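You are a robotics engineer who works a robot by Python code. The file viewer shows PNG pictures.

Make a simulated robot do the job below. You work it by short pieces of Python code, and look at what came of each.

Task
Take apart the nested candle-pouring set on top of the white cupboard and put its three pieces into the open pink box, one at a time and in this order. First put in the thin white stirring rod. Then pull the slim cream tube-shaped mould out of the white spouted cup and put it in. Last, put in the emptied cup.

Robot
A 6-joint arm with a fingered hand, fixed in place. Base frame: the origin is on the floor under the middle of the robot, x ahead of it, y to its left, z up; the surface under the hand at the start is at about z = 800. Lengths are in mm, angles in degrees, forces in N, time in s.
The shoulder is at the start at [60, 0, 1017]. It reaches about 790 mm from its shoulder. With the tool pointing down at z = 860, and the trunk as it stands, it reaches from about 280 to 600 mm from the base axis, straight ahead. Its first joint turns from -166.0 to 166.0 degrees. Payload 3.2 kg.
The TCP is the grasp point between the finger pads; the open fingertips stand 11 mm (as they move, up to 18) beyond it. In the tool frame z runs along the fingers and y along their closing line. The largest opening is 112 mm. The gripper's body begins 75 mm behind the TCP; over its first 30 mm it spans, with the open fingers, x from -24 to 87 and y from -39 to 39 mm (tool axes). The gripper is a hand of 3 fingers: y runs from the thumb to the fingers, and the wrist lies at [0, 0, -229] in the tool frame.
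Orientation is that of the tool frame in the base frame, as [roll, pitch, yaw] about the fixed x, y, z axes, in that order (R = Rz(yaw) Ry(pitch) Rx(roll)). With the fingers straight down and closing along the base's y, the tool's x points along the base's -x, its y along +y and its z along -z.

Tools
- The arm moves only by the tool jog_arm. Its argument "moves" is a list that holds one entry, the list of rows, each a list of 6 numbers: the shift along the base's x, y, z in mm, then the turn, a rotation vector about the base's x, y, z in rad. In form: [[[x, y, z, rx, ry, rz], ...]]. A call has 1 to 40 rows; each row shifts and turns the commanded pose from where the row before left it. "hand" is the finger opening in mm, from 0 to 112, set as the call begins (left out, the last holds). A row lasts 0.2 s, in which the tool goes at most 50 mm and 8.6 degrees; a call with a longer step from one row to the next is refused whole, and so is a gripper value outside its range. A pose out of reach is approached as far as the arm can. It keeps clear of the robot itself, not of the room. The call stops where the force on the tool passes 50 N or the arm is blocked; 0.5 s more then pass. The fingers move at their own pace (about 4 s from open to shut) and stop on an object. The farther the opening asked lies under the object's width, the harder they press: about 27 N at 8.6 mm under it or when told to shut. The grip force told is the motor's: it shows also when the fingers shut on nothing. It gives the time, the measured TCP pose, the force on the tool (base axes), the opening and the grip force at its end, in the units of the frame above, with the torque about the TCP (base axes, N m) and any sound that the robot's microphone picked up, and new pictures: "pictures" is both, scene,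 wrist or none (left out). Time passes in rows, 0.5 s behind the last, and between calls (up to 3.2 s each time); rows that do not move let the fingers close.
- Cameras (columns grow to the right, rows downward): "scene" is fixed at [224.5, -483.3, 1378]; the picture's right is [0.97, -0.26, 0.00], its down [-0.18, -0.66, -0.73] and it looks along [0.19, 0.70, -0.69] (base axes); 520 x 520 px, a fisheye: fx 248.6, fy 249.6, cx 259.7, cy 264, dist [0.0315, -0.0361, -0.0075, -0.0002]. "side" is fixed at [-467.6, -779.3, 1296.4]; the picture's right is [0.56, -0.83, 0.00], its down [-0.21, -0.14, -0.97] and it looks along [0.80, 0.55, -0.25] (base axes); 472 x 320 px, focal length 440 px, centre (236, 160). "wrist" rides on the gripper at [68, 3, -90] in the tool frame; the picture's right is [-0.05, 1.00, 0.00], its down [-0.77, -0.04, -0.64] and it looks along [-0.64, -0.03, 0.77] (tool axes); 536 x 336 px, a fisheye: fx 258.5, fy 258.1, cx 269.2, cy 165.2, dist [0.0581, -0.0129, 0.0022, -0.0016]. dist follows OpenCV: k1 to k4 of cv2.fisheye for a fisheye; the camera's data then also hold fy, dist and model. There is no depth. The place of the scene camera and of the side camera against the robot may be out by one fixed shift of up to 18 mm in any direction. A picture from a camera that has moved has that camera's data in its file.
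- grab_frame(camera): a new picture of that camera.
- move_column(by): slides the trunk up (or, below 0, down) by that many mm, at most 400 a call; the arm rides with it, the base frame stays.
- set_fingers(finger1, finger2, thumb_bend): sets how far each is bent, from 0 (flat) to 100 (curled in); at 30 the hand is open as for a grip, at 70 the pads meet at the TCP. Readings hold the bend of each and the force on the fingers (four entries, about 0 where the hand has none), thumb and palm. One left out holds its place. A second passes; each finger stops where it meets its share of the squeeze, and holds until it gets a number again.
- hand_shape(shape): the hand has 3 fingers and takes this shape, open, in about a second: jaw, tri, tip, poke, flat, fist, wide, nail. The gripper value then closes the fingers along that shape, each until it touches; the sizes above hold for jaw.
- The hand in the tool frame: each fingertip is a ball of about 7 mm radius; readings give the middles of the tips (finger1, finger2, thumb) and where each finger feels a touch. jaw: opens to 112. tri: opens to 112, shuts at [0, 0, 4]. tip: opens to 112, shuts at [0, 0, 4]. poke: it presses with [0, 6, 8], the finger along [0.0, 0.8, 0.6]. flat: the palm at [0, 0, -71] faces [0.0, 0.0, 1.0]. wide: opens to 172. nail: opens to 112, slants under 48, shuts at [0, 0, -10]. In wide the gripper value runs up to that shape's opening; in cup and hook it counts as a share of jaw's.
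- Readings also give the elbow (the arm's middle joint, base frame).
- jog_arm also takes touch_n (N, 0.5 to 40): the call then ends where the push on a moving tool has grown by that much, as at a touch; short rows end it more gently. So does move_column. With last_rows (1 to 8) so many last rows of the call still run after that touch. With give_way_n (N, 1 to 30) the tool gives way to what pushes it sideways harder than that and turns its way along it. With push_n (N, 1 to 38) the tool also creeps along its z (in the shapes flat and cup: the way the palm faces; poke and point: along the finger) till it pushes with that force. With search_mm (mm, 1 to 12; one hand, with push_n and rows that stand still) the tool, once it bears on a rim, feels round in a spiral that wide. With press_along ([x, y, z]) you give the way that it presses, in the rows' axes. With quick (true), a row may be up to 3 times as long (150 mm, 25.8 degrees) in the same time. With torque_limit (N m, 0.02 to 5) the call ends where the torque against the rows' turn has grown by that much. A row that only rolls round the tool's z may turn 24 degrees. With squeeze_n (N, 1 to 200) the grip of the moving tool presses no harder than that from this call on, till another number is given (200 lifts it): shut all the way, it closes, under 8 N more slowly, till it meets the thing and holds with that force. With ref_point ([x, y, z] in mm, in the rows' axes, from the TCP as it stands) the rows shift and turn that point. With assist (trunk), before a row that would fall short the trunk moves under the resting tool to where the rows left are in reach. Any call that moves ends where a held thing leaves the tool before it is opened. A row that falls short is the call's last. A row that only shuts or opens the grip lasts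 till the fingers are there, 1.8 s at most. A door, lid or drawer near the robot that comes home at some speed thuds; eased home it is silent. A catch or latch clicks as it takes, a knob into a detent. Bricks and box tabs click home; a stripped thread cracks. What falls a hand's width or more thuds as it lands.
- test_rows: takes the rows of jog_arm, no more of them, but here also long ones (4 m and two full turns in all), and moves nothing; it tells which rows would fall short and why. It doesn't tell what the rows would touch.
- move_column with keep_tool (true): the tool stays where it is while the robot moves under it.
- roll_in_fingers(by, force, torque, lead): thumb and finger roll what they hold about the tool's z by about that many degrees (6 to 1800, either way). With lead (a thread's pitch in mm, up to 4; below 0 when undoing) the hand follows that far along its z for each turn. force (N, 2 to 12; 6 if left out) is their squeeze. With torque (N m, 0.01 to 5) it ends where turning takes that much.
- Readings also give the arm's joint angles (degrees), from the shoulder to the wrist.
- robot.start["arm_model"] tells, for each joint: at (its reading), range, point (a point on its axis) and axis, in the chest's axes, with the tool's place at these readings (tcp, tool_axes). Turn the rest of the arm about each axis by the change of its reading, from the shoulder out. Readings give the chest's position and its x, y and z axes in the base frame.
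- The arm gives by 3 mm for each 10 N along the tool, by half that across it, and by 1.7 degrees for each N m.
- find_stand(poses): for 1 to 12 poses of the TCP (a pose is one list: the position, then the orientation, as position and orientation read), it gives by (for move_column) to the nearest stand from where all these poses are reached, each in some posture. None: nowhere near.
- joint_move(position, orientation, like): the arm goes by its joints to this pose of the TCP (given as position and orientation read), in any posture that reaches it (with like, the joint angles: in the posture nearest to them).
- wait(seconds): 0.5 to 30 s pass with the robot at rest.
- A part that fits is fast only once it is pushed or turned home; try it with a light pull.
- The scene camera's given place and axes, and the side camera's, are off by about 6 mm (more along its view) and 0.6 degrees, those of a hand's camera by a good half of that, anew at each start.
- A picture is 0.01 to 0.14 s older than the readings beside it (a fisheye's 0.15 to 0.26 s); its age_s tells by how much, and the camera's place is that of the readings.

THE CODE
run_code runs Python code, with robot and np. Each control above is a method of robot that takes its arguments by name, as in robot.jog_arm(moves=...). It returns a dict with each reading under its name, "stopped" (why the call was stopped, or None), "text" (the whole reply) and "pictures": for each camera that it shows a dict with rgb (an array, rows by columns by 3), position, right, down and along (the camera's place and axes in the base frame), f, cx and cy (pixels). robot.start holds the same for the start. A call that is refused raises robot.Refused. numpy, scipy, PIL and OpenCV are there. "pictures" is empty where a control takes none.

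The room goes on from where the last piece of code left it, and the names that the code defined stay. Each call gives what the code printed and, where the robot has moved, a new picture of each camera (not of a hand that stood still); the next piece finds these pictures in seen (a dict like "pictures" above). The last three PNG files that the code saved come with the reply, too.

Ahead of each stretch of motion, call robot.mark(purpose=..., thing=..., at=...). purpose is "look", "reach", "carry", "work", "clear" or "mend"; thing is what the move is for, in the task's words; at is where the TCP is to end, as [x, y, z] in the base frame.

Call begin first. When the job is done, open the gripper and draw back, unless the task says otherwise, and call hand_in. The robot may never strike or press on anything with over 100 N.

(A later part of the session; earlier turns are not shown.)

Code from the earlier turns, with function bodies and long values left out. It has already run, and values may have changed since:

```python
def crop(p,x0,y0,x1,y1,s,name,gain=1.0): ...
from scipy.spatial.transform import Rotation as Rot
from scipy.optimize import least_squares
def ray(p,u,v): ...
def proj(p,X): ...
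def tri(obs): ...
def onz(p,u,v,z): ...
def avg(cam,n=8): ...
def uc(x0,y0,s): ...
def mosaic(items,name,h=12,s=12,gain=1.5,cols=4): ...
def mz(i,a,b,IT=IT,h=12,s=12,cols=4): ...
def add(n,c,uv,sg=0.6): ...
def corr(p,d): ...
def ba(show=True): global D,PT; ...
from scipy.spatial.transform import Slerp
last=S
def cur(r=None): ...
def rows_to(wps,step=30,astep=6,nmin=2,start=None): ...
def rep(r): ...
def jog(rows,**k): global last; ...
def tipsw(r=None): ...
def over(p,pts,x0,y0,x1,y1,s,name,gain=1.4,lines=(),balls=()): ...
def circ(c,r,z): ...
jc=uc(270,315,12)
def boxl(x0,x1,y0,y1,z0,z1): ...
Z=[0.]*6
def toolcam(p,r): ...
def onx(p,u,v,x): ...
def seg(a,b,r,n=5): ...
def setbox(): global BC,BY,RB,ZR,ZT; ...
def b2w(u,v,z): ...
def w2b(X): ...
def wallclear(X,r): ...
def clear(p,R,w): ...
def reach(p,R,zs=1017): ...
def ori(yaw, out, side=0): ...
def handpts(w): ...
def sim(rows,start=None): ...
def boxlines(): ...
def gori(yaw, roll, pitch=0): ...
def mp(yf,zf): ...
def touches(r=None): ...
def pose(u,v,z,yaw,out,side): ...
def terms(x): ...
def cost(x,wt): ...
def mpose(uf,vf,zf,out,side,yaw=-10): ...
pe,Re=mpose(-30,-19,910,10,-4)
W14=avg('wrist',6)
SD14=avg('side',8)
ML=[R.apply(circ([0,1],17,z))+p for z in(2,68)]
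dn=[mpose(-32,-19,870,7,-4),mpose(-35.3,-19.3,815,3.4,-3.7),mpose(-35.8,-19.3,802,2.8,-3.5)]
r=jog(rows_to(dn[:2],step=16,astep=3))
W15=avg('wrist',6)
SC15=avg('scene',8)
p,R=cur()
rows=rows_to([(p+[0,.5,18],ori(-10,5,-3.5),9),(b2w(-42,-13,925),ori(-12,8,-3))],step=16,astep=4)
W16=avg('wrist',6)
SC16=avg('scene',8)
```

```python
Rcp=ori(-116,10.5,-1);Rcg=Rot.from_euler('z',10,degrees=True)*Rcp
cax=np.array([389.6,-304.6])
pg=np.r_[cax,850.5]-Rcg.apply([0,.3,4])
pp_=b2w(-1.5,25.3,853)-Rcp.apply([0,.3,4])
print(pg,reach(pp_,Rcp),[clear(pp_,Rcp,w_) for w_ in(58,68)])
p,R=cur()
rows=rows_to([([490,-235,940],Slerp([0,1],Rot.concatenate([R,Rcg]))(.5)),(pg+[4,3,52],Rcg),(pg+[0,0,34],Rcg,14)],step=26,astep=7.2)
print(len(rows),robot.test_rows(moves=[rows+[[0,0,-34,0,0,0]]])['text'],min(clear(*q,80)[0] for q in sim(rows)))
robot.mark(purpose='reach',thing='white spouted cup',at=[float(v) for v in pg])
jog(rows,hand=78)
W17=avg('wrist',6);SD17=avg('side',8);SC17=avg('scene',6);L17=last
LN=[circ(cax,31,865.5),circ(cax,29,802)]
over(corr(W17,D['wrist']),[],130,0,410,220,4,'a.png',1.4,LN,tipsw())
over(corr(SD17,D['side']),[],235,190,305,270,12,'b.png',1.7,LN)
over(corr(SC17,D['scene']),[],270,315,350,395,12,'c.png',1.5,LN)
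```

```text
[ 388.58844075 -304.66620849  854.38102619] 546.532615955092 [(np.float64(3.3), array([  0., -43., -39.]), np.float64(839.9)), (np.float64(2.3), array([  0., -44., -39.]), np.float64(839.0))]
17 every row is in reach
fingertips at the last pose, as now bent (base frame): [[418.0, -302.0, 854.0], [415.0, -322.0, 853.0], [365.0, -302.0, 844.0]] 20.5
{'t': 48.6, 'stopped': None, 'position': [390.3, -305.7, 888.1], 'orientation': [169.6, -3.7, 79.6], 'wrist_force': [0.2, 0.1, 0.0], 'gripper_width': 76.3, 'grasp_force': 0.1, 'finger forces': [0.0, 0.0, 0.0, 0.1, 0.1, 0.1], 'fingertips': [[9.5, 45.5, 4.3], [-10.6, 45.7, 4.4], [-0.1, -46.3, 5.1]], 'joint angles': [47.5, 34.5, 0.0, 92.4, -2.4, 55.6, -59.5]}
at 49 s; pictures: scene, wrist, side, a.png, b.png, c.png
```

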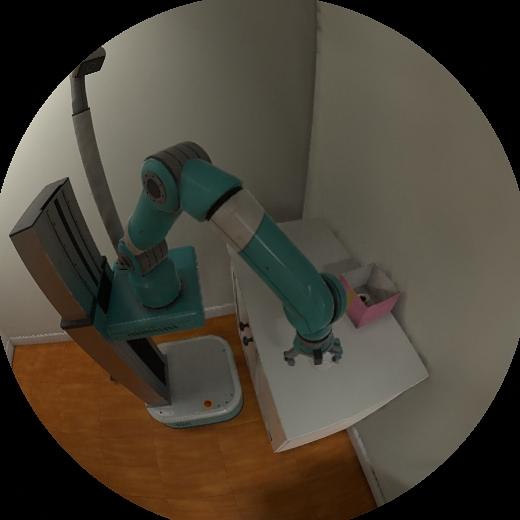

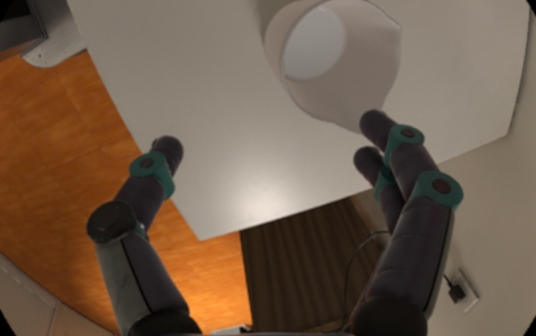

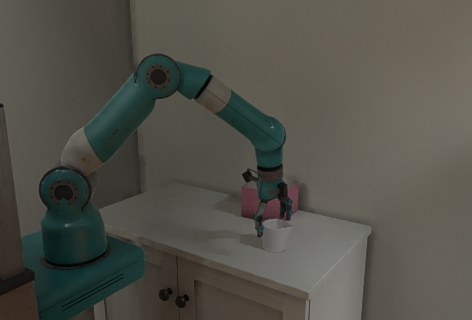

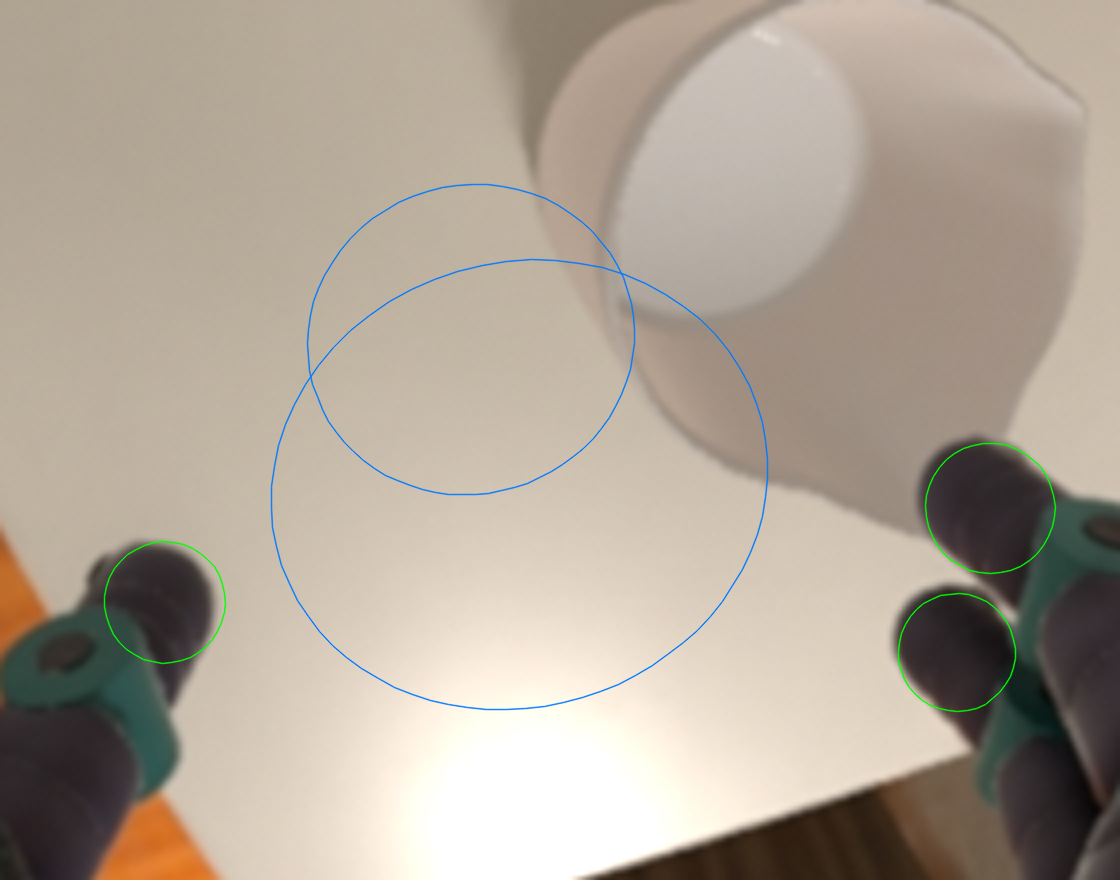

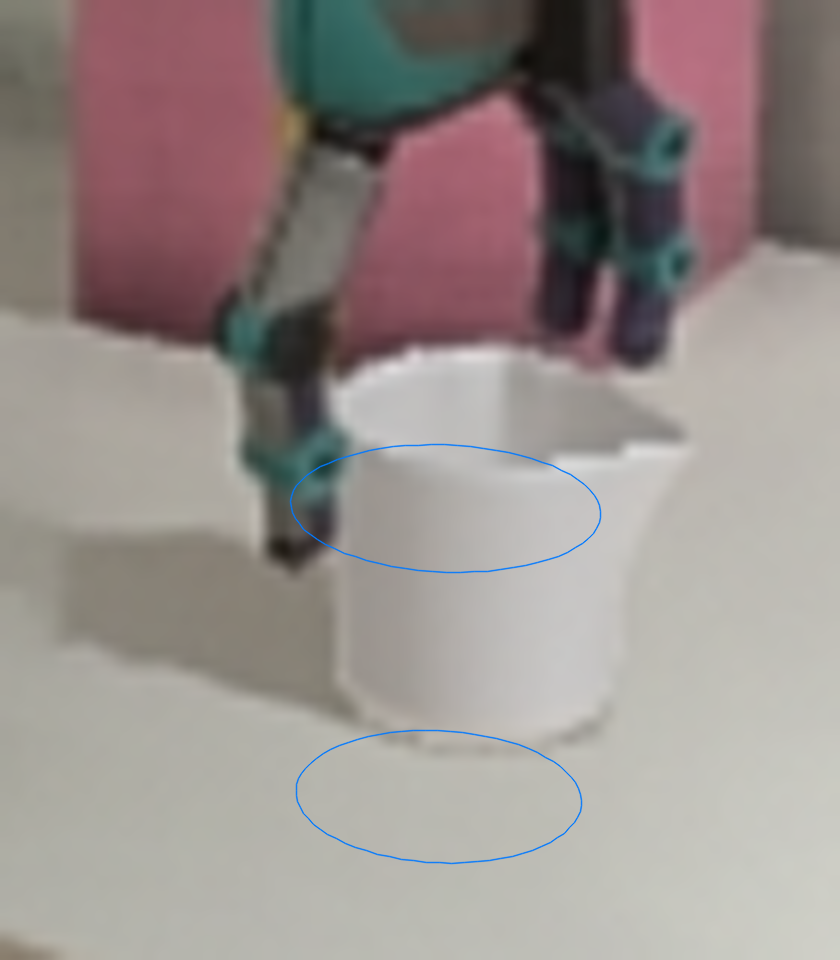

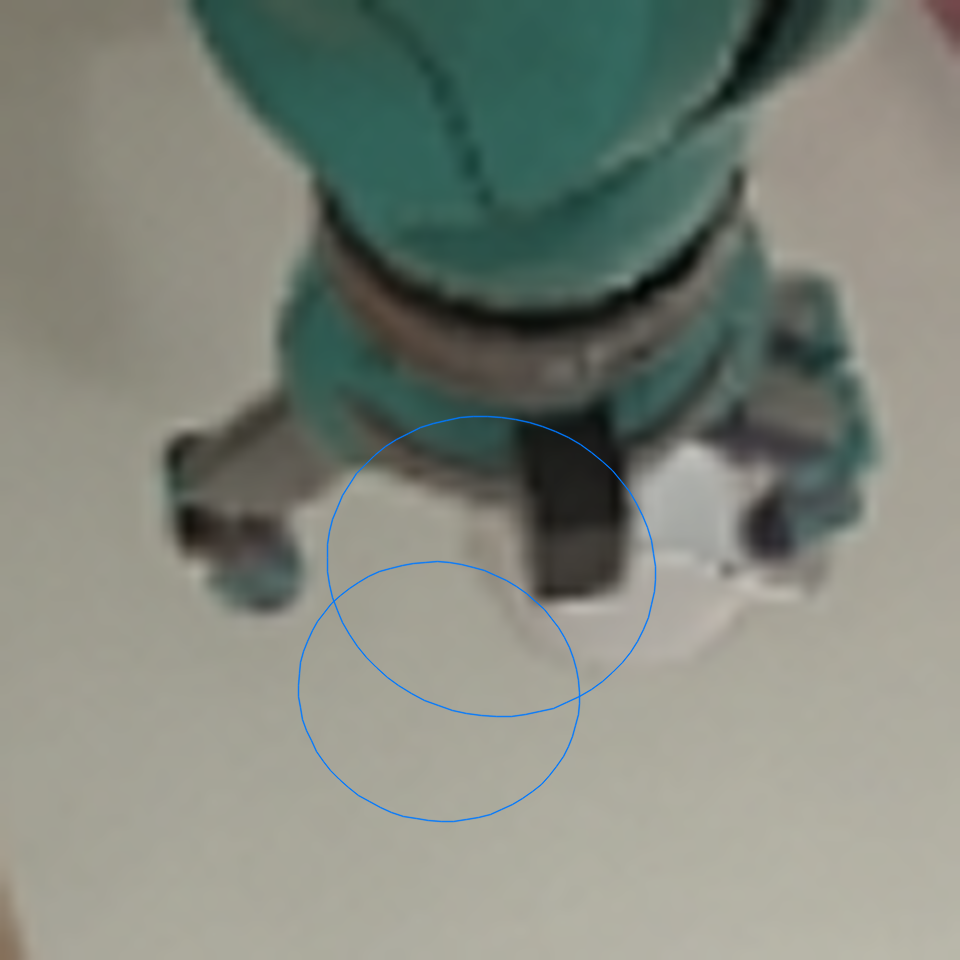

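```python
ma=uc(130,0,4);w=corr(W17,D['wrist'])
rim=[(606,230),(620,150),(660,85),(720,30),(770,5),(950,3),(1010,45),(1050,78),(1085,108),(1084,200),(1075,280),(1050,350),(1010,425),(915,533),(830,497),(760,478),(700,445),(650,390),(615,310)]
Q=np.array([onz(w,*ma(*q),865.5)[:2] for q in rim])
idx=[0,1,2,3,4,5,10,11,16,17,18]
o=least_squares(lambda c:np.linalg.norm(Q[idx]-c[:2],axis=1)-c[2],[430,-280,31]);print(o.x,o.fun.round(1))
for q in Q:print(round(np.degrees(np.arctan2(*(q-o.x[:2])[::-1]))),np.linalg.norm(q-o.x[:2]).round(1),end=' | ')
nb=uc(235,190,12)
spt=tri([(corr(SD17,D['side']),*nb(693,440)),(corr(SC17,D['scene']),*jc(815,602))]);print(spt,np.degrees(np.arctan2(*(spt[0][:2]-o.x[:2])[::-1])),np.linalg.norm(spt[0][:2]-o.x[:2]))
cax=o.x[:2]
LN=[circ(cax,31,865.5),circ(cax,29,802)]
over(corr(SD17,D['side']),[],235,190,305,270,12,'b.png',1.7,LN)
over(corr(W17,D['wrist']),[],230,0,430,160,5,'a.png',1.4,LN)
over(corr(SC17,D['scene']),[],325,250,410,335,12,'c.png',1.8,boxlines()+[circ(b2w(-37,-18.5,0),10,875)])
print(last['text'])
```

```text
[ 436.53755366 -283.38711962   31.33337603] [ 0.2  0.8  0.4  0.  -0.4 -0.6 -0.1  0.6 -0.3 -0.5 -0.3]
162 31.6 | 146 32.1 | 131 31.8 | 115 31.4 | 104 31.0 | 63 30.7 | 45 30.5 | 32 31.8 | 21 34.4 | 1 31.3 | -18 31.2 | -37 31.9 | -56 34.5 | -85 41.7 | -104 32.9 | -123 31.4 | -141 31.1 | -160 30.8 | 179 31.0 | (array([ 444. , -332.7,  867.2]), [0.5, 0.5]) -81.39480403543136 49.87432482143125
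t: 48.6
position: [390.3, -305.7, 888.1]
orientation: [169.6, -3.7, 79.6]
wrist_force: [0.2, 0.1, 0.0]
ft_torque: [-0.01, -0.01, 0.01]
gripper_width: 76.3
grasp_force: 0.1
shape: jaw
bend: [42.0, 42.0, 43.0]
finger forces: [0.0, 0.0, 0.0, 0.1, 0.1, 0.1]
fingertips: [[9.5, 45.5, 4.3], [-10.6, 45.7, 4.4], [-0.1, -46.3, 5.1]]
joint angles: [47.5, 34.5, 0.0, 92.4, -2.4, 55.6, -59.5]
elbow: [190.7, -143.9, 1240.9]
joints allow a turn about the tool's z of: [230.0, -110.0]
trunk travel left (down, up): [-500.0, 90.0]
chest position: [-0.1, -0.9, 1016.8]
chest axes: [[1.0, 0.0, 0.0001], [0.0, 1.0, 0.0], [-0.0001, 0.0, 1.0]]
at 49 s; pictures: b.png, a.png, c.png
```

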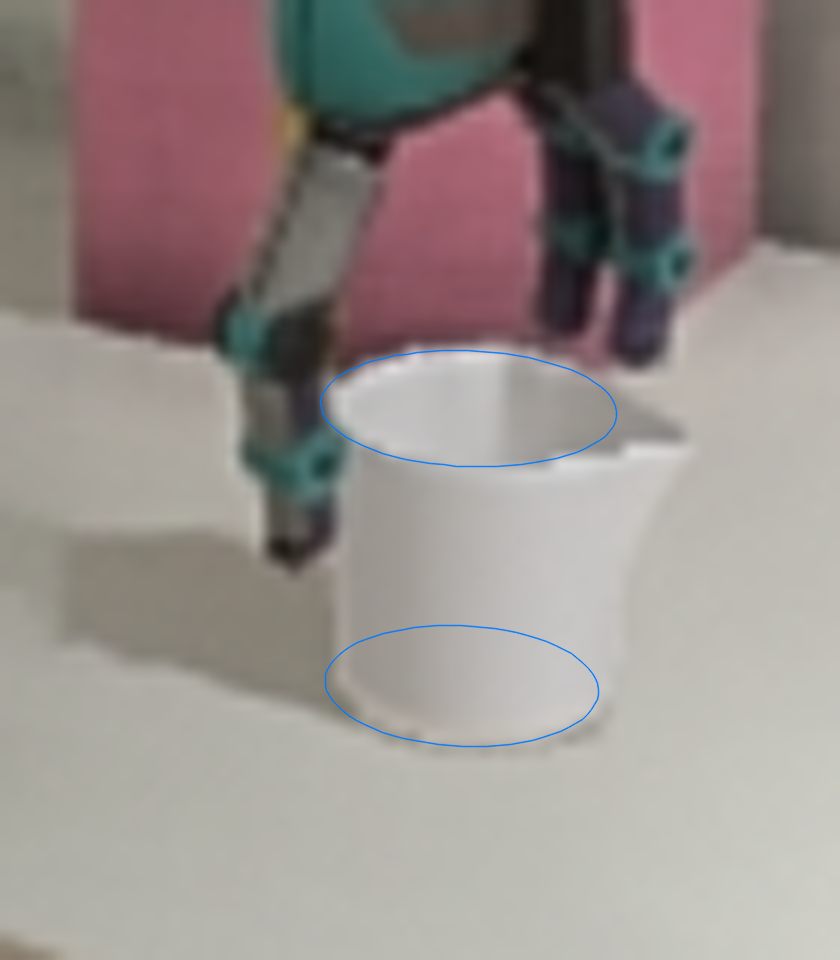

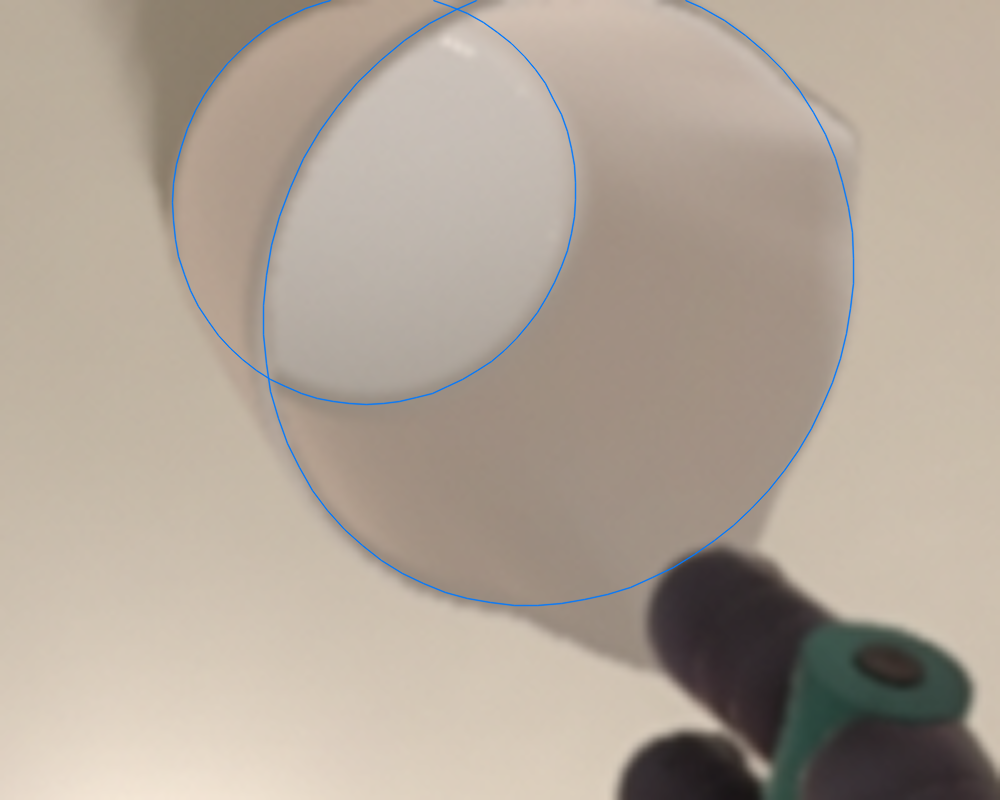

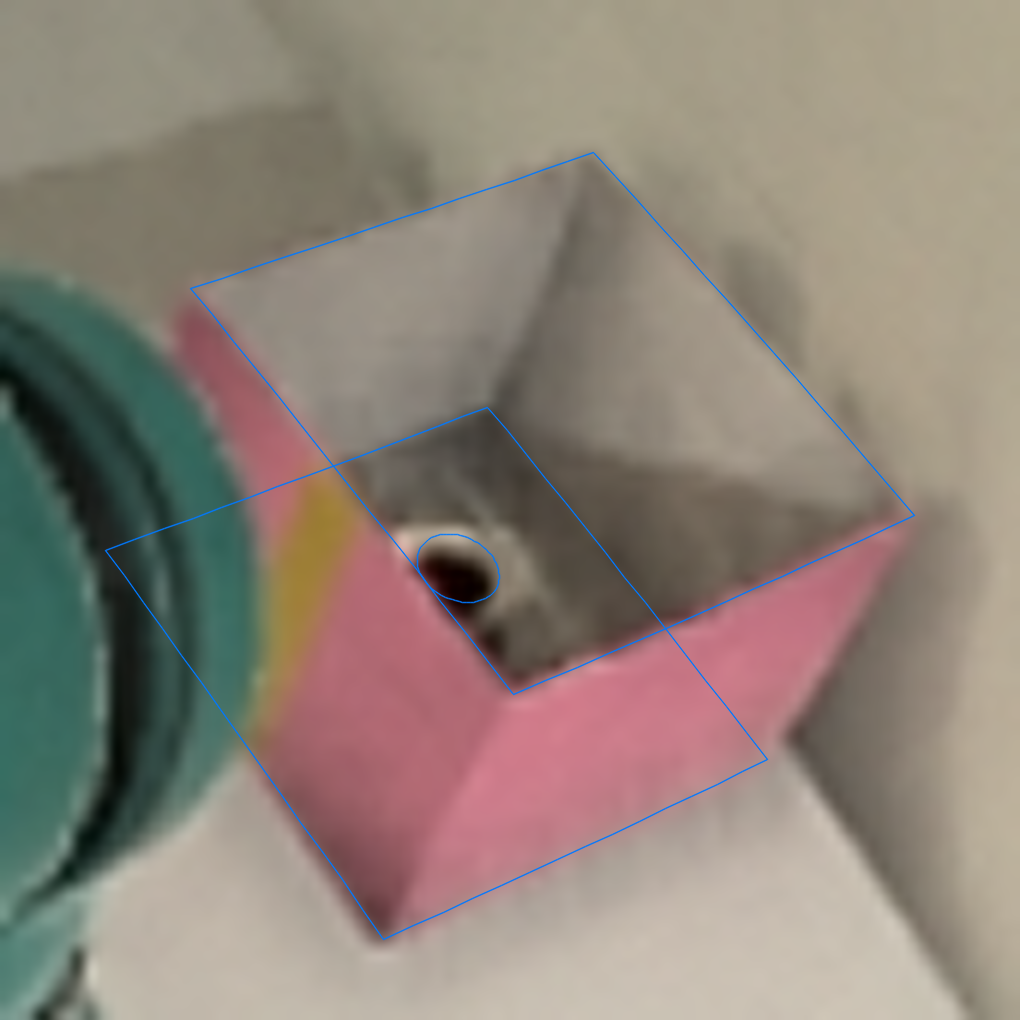

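```python
cax=np.array([437.,-284.])
Rcg=Rot.from_euler('z',.5,degrees=True)*Rcp
pg=np.r_[cax,850.5]-Rcg.apply([0,.3,4])
robot.mark(purpose='reach',thing='white spouted cup',at=[float(v) for v in pg])
p,R=cur()
jog(rows_to([((p+pg)/2*[1,1,0]+[0,0,893],Rcg),(pg+[0,0,34],Rcg)],step=14))
W18=avg('wrist',6);SD18=avg('side',8);L18=last
LN=[circ(cax,31,865.5),circ(cax,29,802)]
over(corr(W18,D['wrist']),[],130,0,410,220,4,'a.png',1.4,LN,tipsw())
over(corr(SD18,D['side']),[],235,180,315,270,11,'b.png',1.7,LN)
```

```text
{'t': 50.1, 'stopped': None, 'position': [434.9, -284.8, 888.3], 'orientation': [170.1, -3.7, 70.3], 'wrist_force': [-0.3, -0.7, 1.0], 'gripper_width': 76.3, 'grasp_force': 0.2, 'finger forces': [0.1, 0.0, 0.0, 0.0, 0.0, 0.0], 'fingertips': [[9.5, 45.5, 4.3], [-10.6, 45.7, 4.4], [-0.1, -46.3, 5.1]], 'joint angles': [40.4, 36.9, 0.0, 87.6, -5.6, 56.0, -41.0]}
at 50 s; pictures: scene, wrist, side, a.png, b.png
```

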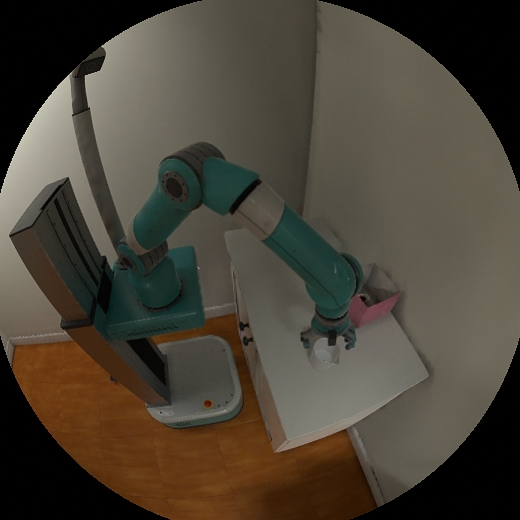

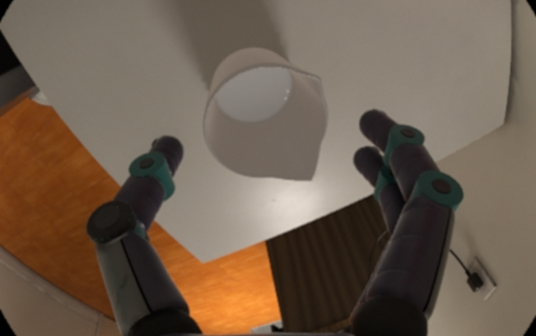

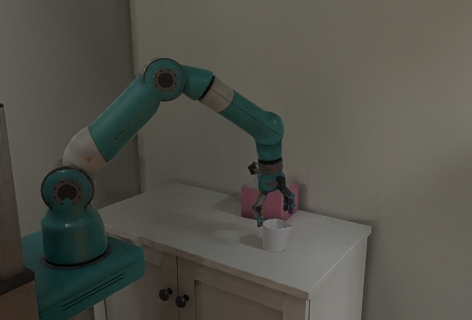

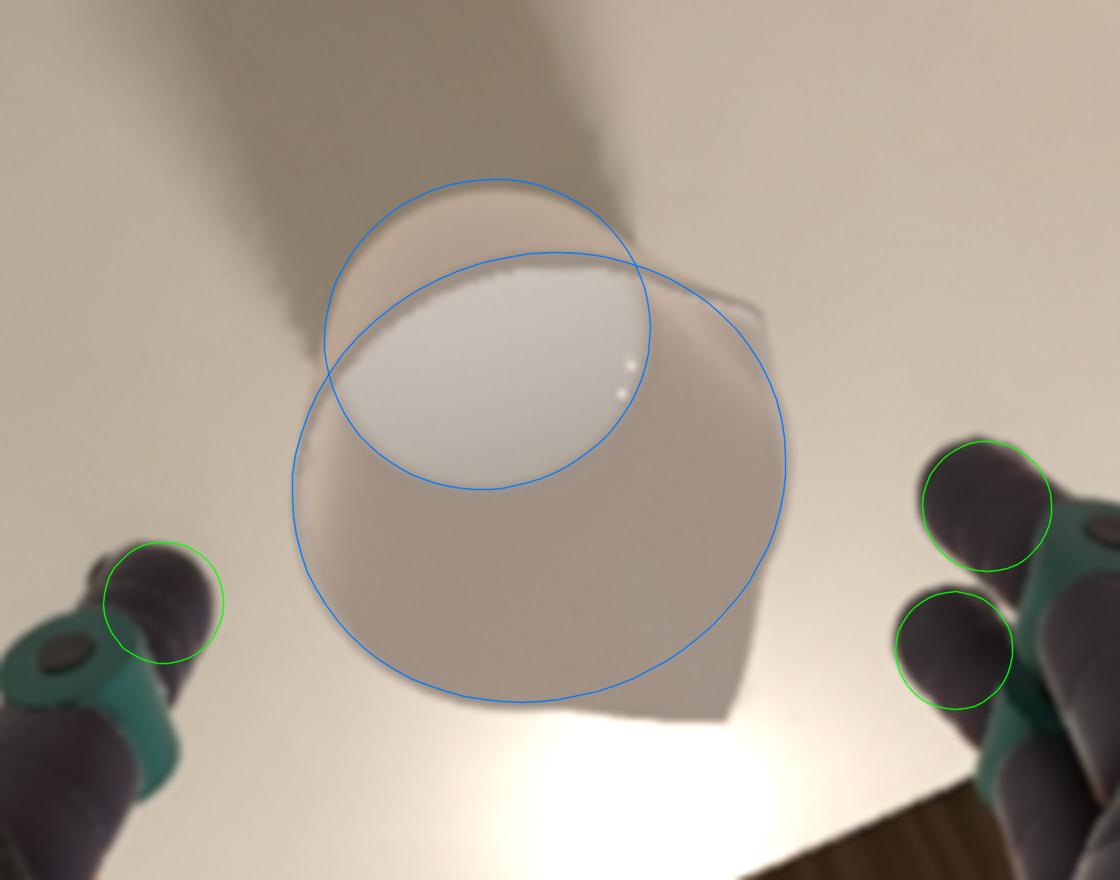

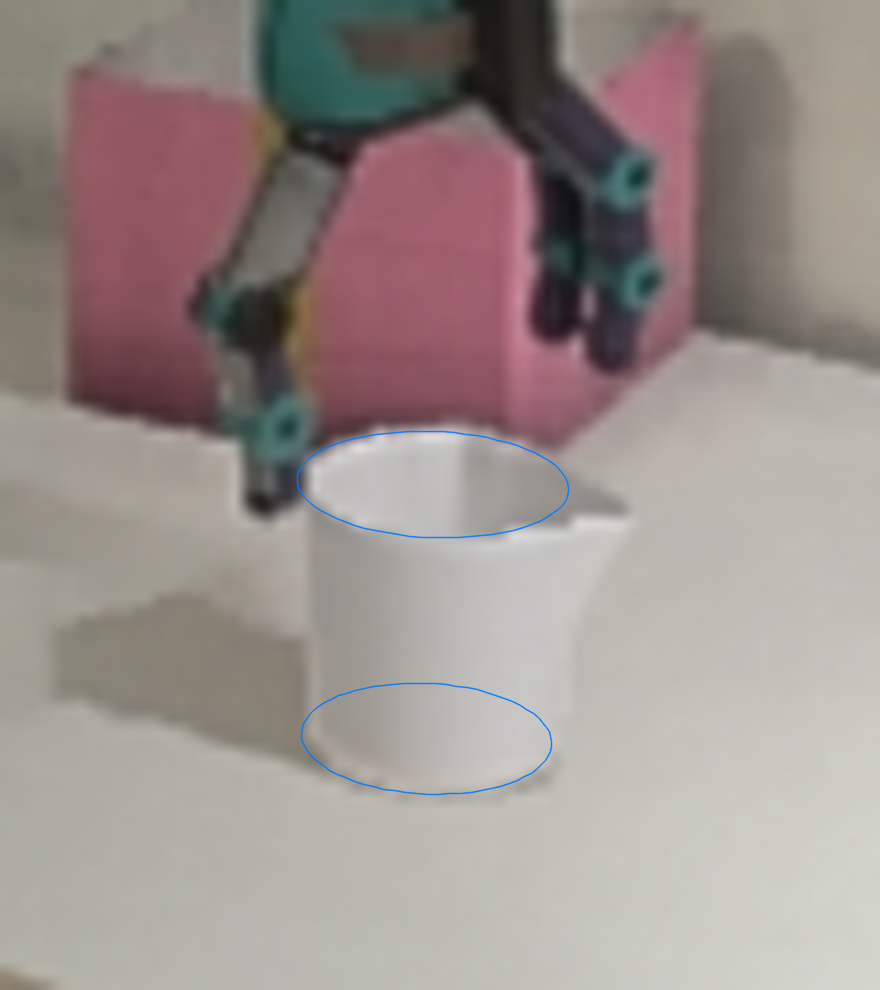

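```python
cax=np.array([436.8,-284.8])
pg=np.r_[cax,850.5]-Rcg.apply([0,.3,4])
r=jog(rows_to([(pg,Rcg)],step=5),touch_n=3)
Wt=robot.grab_frame(camera='wrist')['pictures']['wrist']
LN=[circ(cax,31,865.5),circ(cax,29,802)]
over(corr(Wt,D['wrist']),[],130,20,410,260,4,'a.png',1.4,LN,tipsw())
```

```text
{'t': 52.4, 'stopped': None, 'position': [435.6, -285.2, 852.0], 'orientation': [170.2, -3.7, 69.8], 'wrist_force': [-0.3, 0.0, -1.6], 'gripper_width': 76.3, 'grasp_force': 0.1, 'finger forces': [0.0, 0.0, 0.0, 0.0, 0.0, 0.0], 'fingertips': [[9.5, 45.5, 4.3], [-10.6, 45.7, 4.4], [-0.1, -46.3, 5.1]], 'joint angles': [40.5, 40.5, 0.0, 89.4, -2.8, 49.6, -40.1]}
at 52 s; pictures: scene, wrist, side, a.png
```

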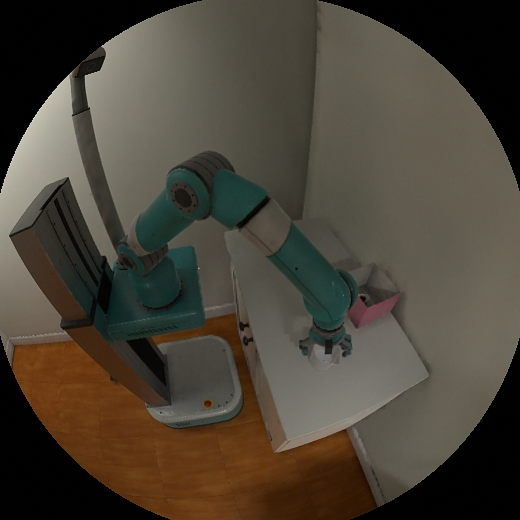

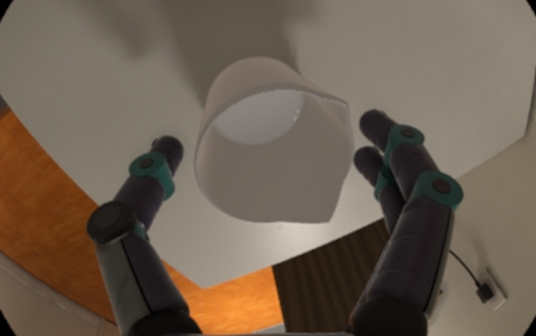

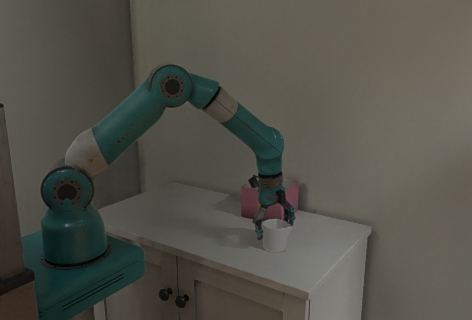

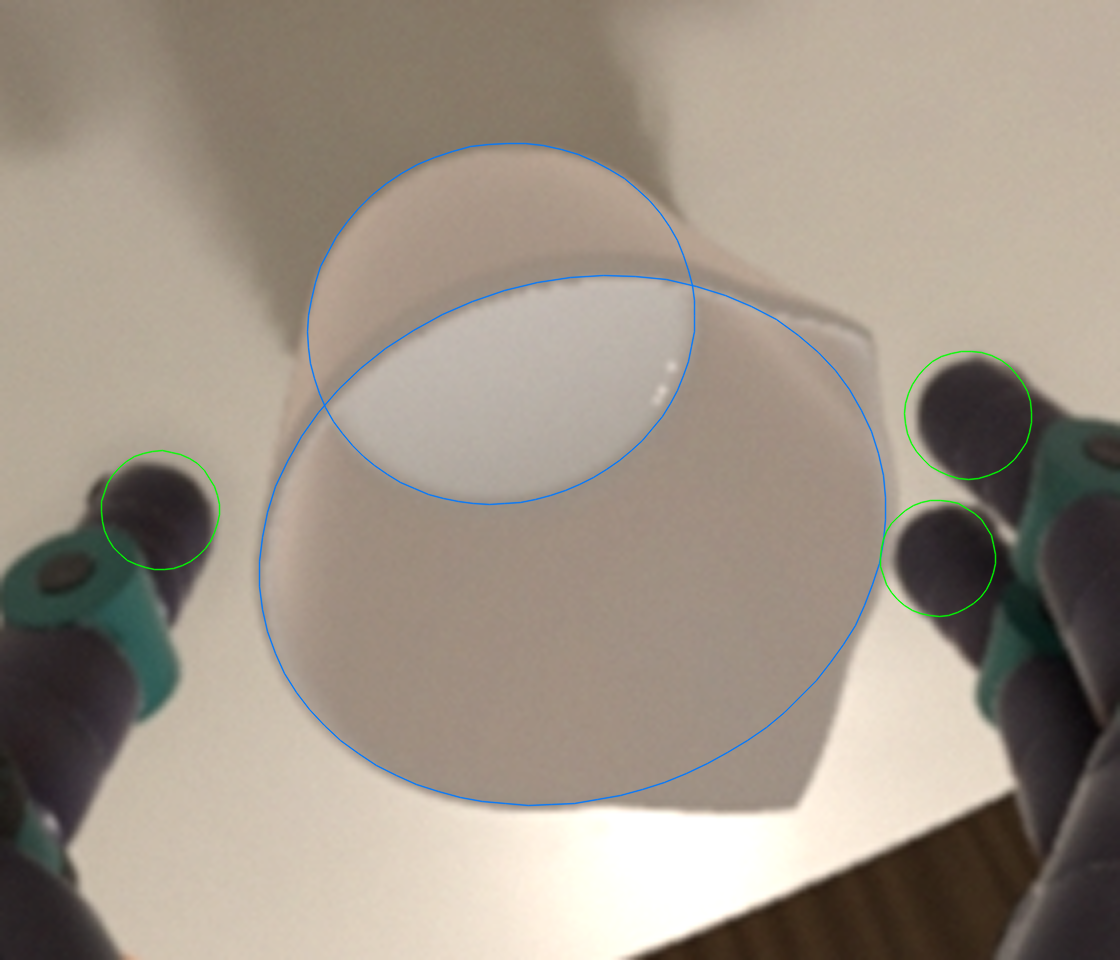

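```python
jog([Z]*5,hand=0,squeeze_n=7)
W19=avg('wrist',6);SD19=avg('side',8);L19=last
over(corr(W19,D['wrist']),[],130,20,410,260,4,'a.png',1.4,LN,tipsw())
over(corr(SD19,D['side']),[],235,180,315,270,11,'b.png',1.7,LN)
```

```text
{'t': 54.8, 'stopped': None, 'position': [435.6, -285.3, 852.0], 'orientation': [170.2, -3.7, 69.8], 'wrist_force': [0.9, -0.9, -1.3], 'gripper_width': 56.7, 'grasp_force': 7.0, 'finger forces': [3.0, 3.4, 0.1, 0.0, 6.7, 0.0], 'fingertips': [[10.0, 33.7, 4.5], [-9.5, 34.8, 4.1], [0.1, -38.1, 3.1]], 'joint angles': [40.5, 40.5, 0.0, 89.4, -2.9, 49.6, -40.1]}
  > touch: [[8.0, 29.4, 2.6], [-9.8, 28.4, 3.1], [-1.2, -32.3, 2.8]]
at 55 s; pictures: scene, wrist, side, a.png, b.png
```

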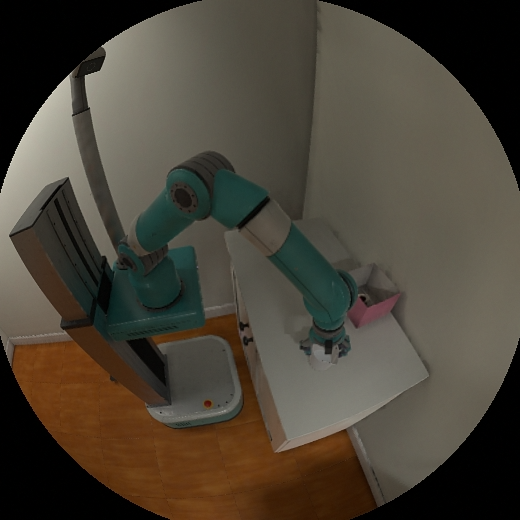

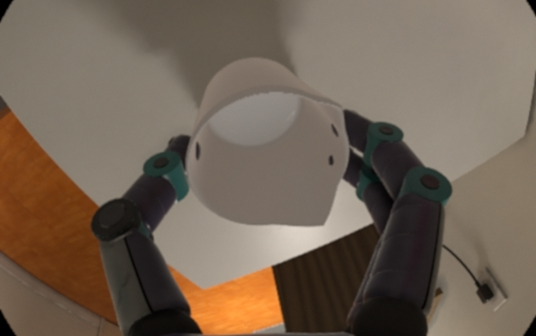

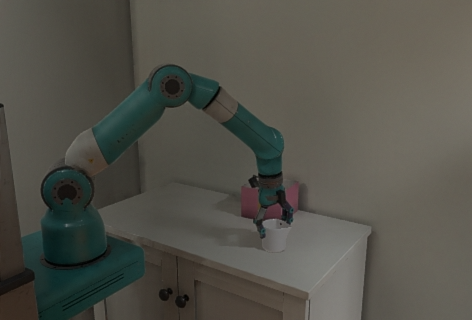

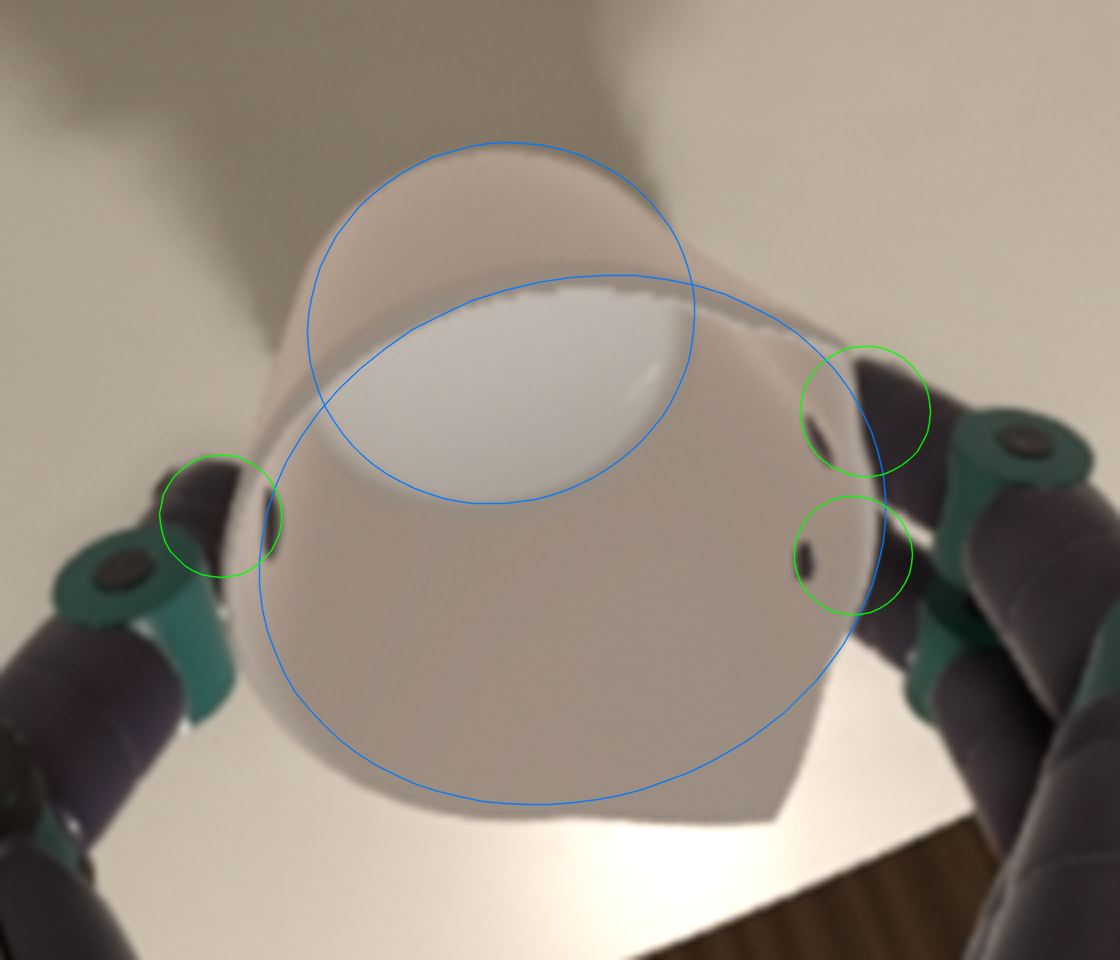

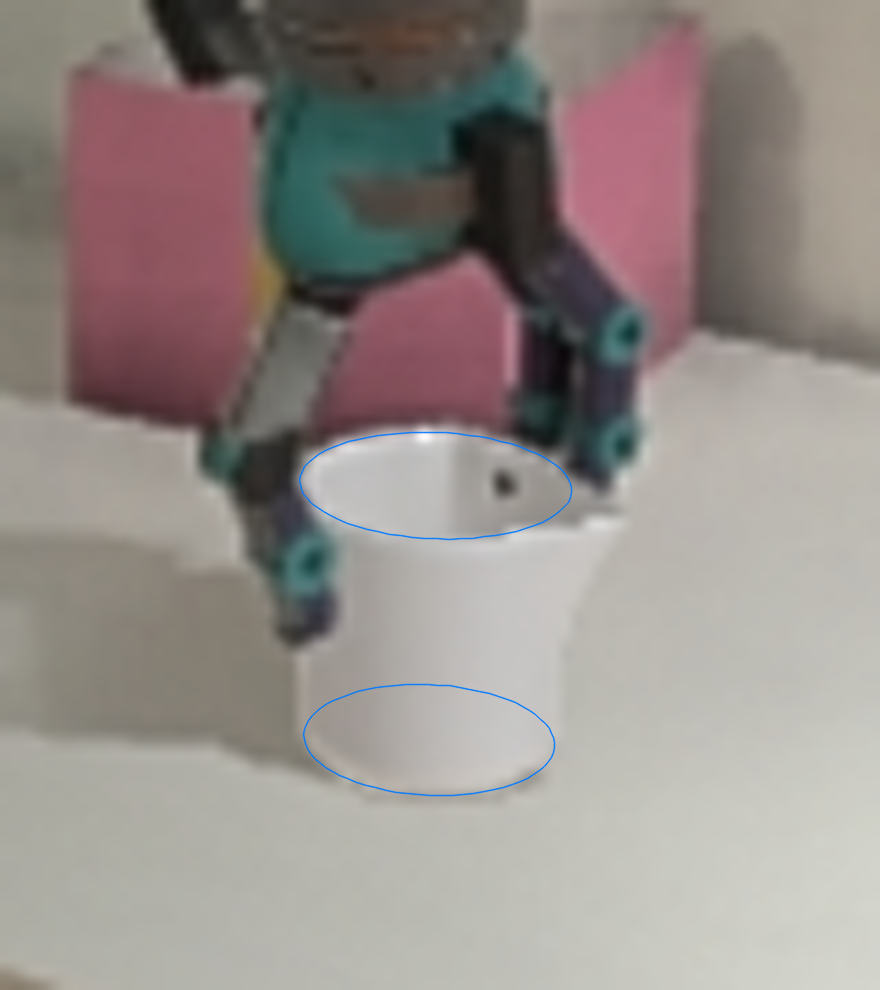

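```python
p,R=cur();cax=np.array([434.4,-284.7])
CT=[R.inv().apply(l-p) for l in(circ(cax,31.3,865.5),circ(cax,29,802))]
CF=R.inv().apply(np.r_[cax,802]-p);CS=R.inv().apply(np.r_[cax+46*np.array([np.cos(-1.39),np.sin(-1.39)]),866]-p)
Rg=R
def cpose(u,v,z,extra):
    R_=RB*Rot.from_euler('y',-extra,degrees=True)*RB.inv()*Rot.from_euler('z',-1,degrees=True)*Rg
    return b2w(u,v,z)-R_.apply(CF),R_
pe,Re=cpose(3,23,910,5.5)
dn=[cpose(2,24,870,3),cpose(-.5,25,820,.3),cpose(-1,25,804,0)]
print([round(reach(*q)) for q in [(pe,Re)]+dn],[clear(*q,66)[0] for q in dn],[w2b(q[1].apply(CS)+q[0]).round(1) for q in dn])
rows=rows_to([(p+[3,2,35],R,14),([475,-255,950],Slerp([0,1],Rot.concatenate([R,Re]))(.3)),([550,-198,975],Slerp([0,1],Rot.concatenate([R,Re]))(.7)),(pe,Re)],step=22,astep=4)
print(len(rows),robot.test_rows(moves=[rows+rows_to(dn,step=14,start=(pe,Re))])['text'])
cl=[round(float(wallclear(R_.apply(np.vstack(CT))+p_,0).min())) for p_,R_ in sim(rows)];print(cl)
assert min(cl)>10
robot.mark(purpose='carry',thing='white spouted cup',at=[float(v) for v in dn[-1][0]])
jog(rows)
W20=avg('wrist',6);SD20=avg('side',8);SC20=avg('scene',8);L20=last
p,R=cur();ML=[R.apply(l)+p for l in CT]
over(corr(W20,D['wrist']),[R.apply(CS)+p],80,0,420,260,3,'a.png',1.8,boxlines()+ML+[circ(b2w(-37,-18.5,0),10,875)])
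over(corr(SD20,D['side']),[],225,125,325,235,9,'b.png',1.7,ML+boxlines()[:1])
over(corr(SC20,D['scene']),[],325,235,415,335,10,'c.png',1.7,ML+boxlines()[:1])
```

```text
[550, 550, 550, 549] [np.float64(14.8), np.float64(5.9), np.float64(5.3)] [array([  2. , -21.9, 934.1]), array([  2.5, -20.9, 884. ]), array([  2.3, -20.9, 868. ])]
18 every row is in reach
fingertips at the last pose, as now bent (base frame): [[666.0, -139.0, 858.0], [659.0, -158.0, 857.0], [597.0, -122.0, 847.0]]
[113, 113, 111, 109, 103, 91, 78, 65, 51, 38, 30, 29, 28, 25, 21, 23, 19, 15]
{'t': 58.8, 'stopped': None, 'position': [629.6, -136.3, 960.6], 'orientation': [165.6, -6.0, 68.9], 'wrist_force': [-0.1, -0.4, -1.0], 'gripper_width': 56.7, 'grasp_force': 6.6, 'finger forces': [3.2, 3.4, 0.1, 0.0, 6.6, 0.1], 'fingertips': [[10.0, 33.7, 4.5], [-9.5, 34.8, 4.1], [0.1, -38.1, 3.1]], 'joint angles': [15.1, 56.2, 0.0, 35.1, -21.2, 87.6, -19.5]}
  > touch: [[8.8, 28.2, 3.5], [-9.2, 29.3, 3.0], [-0.1, -32.9, 4.3]]
at 59 s; pictures: scene, wrist, side, a.png, b.png, c.png
```

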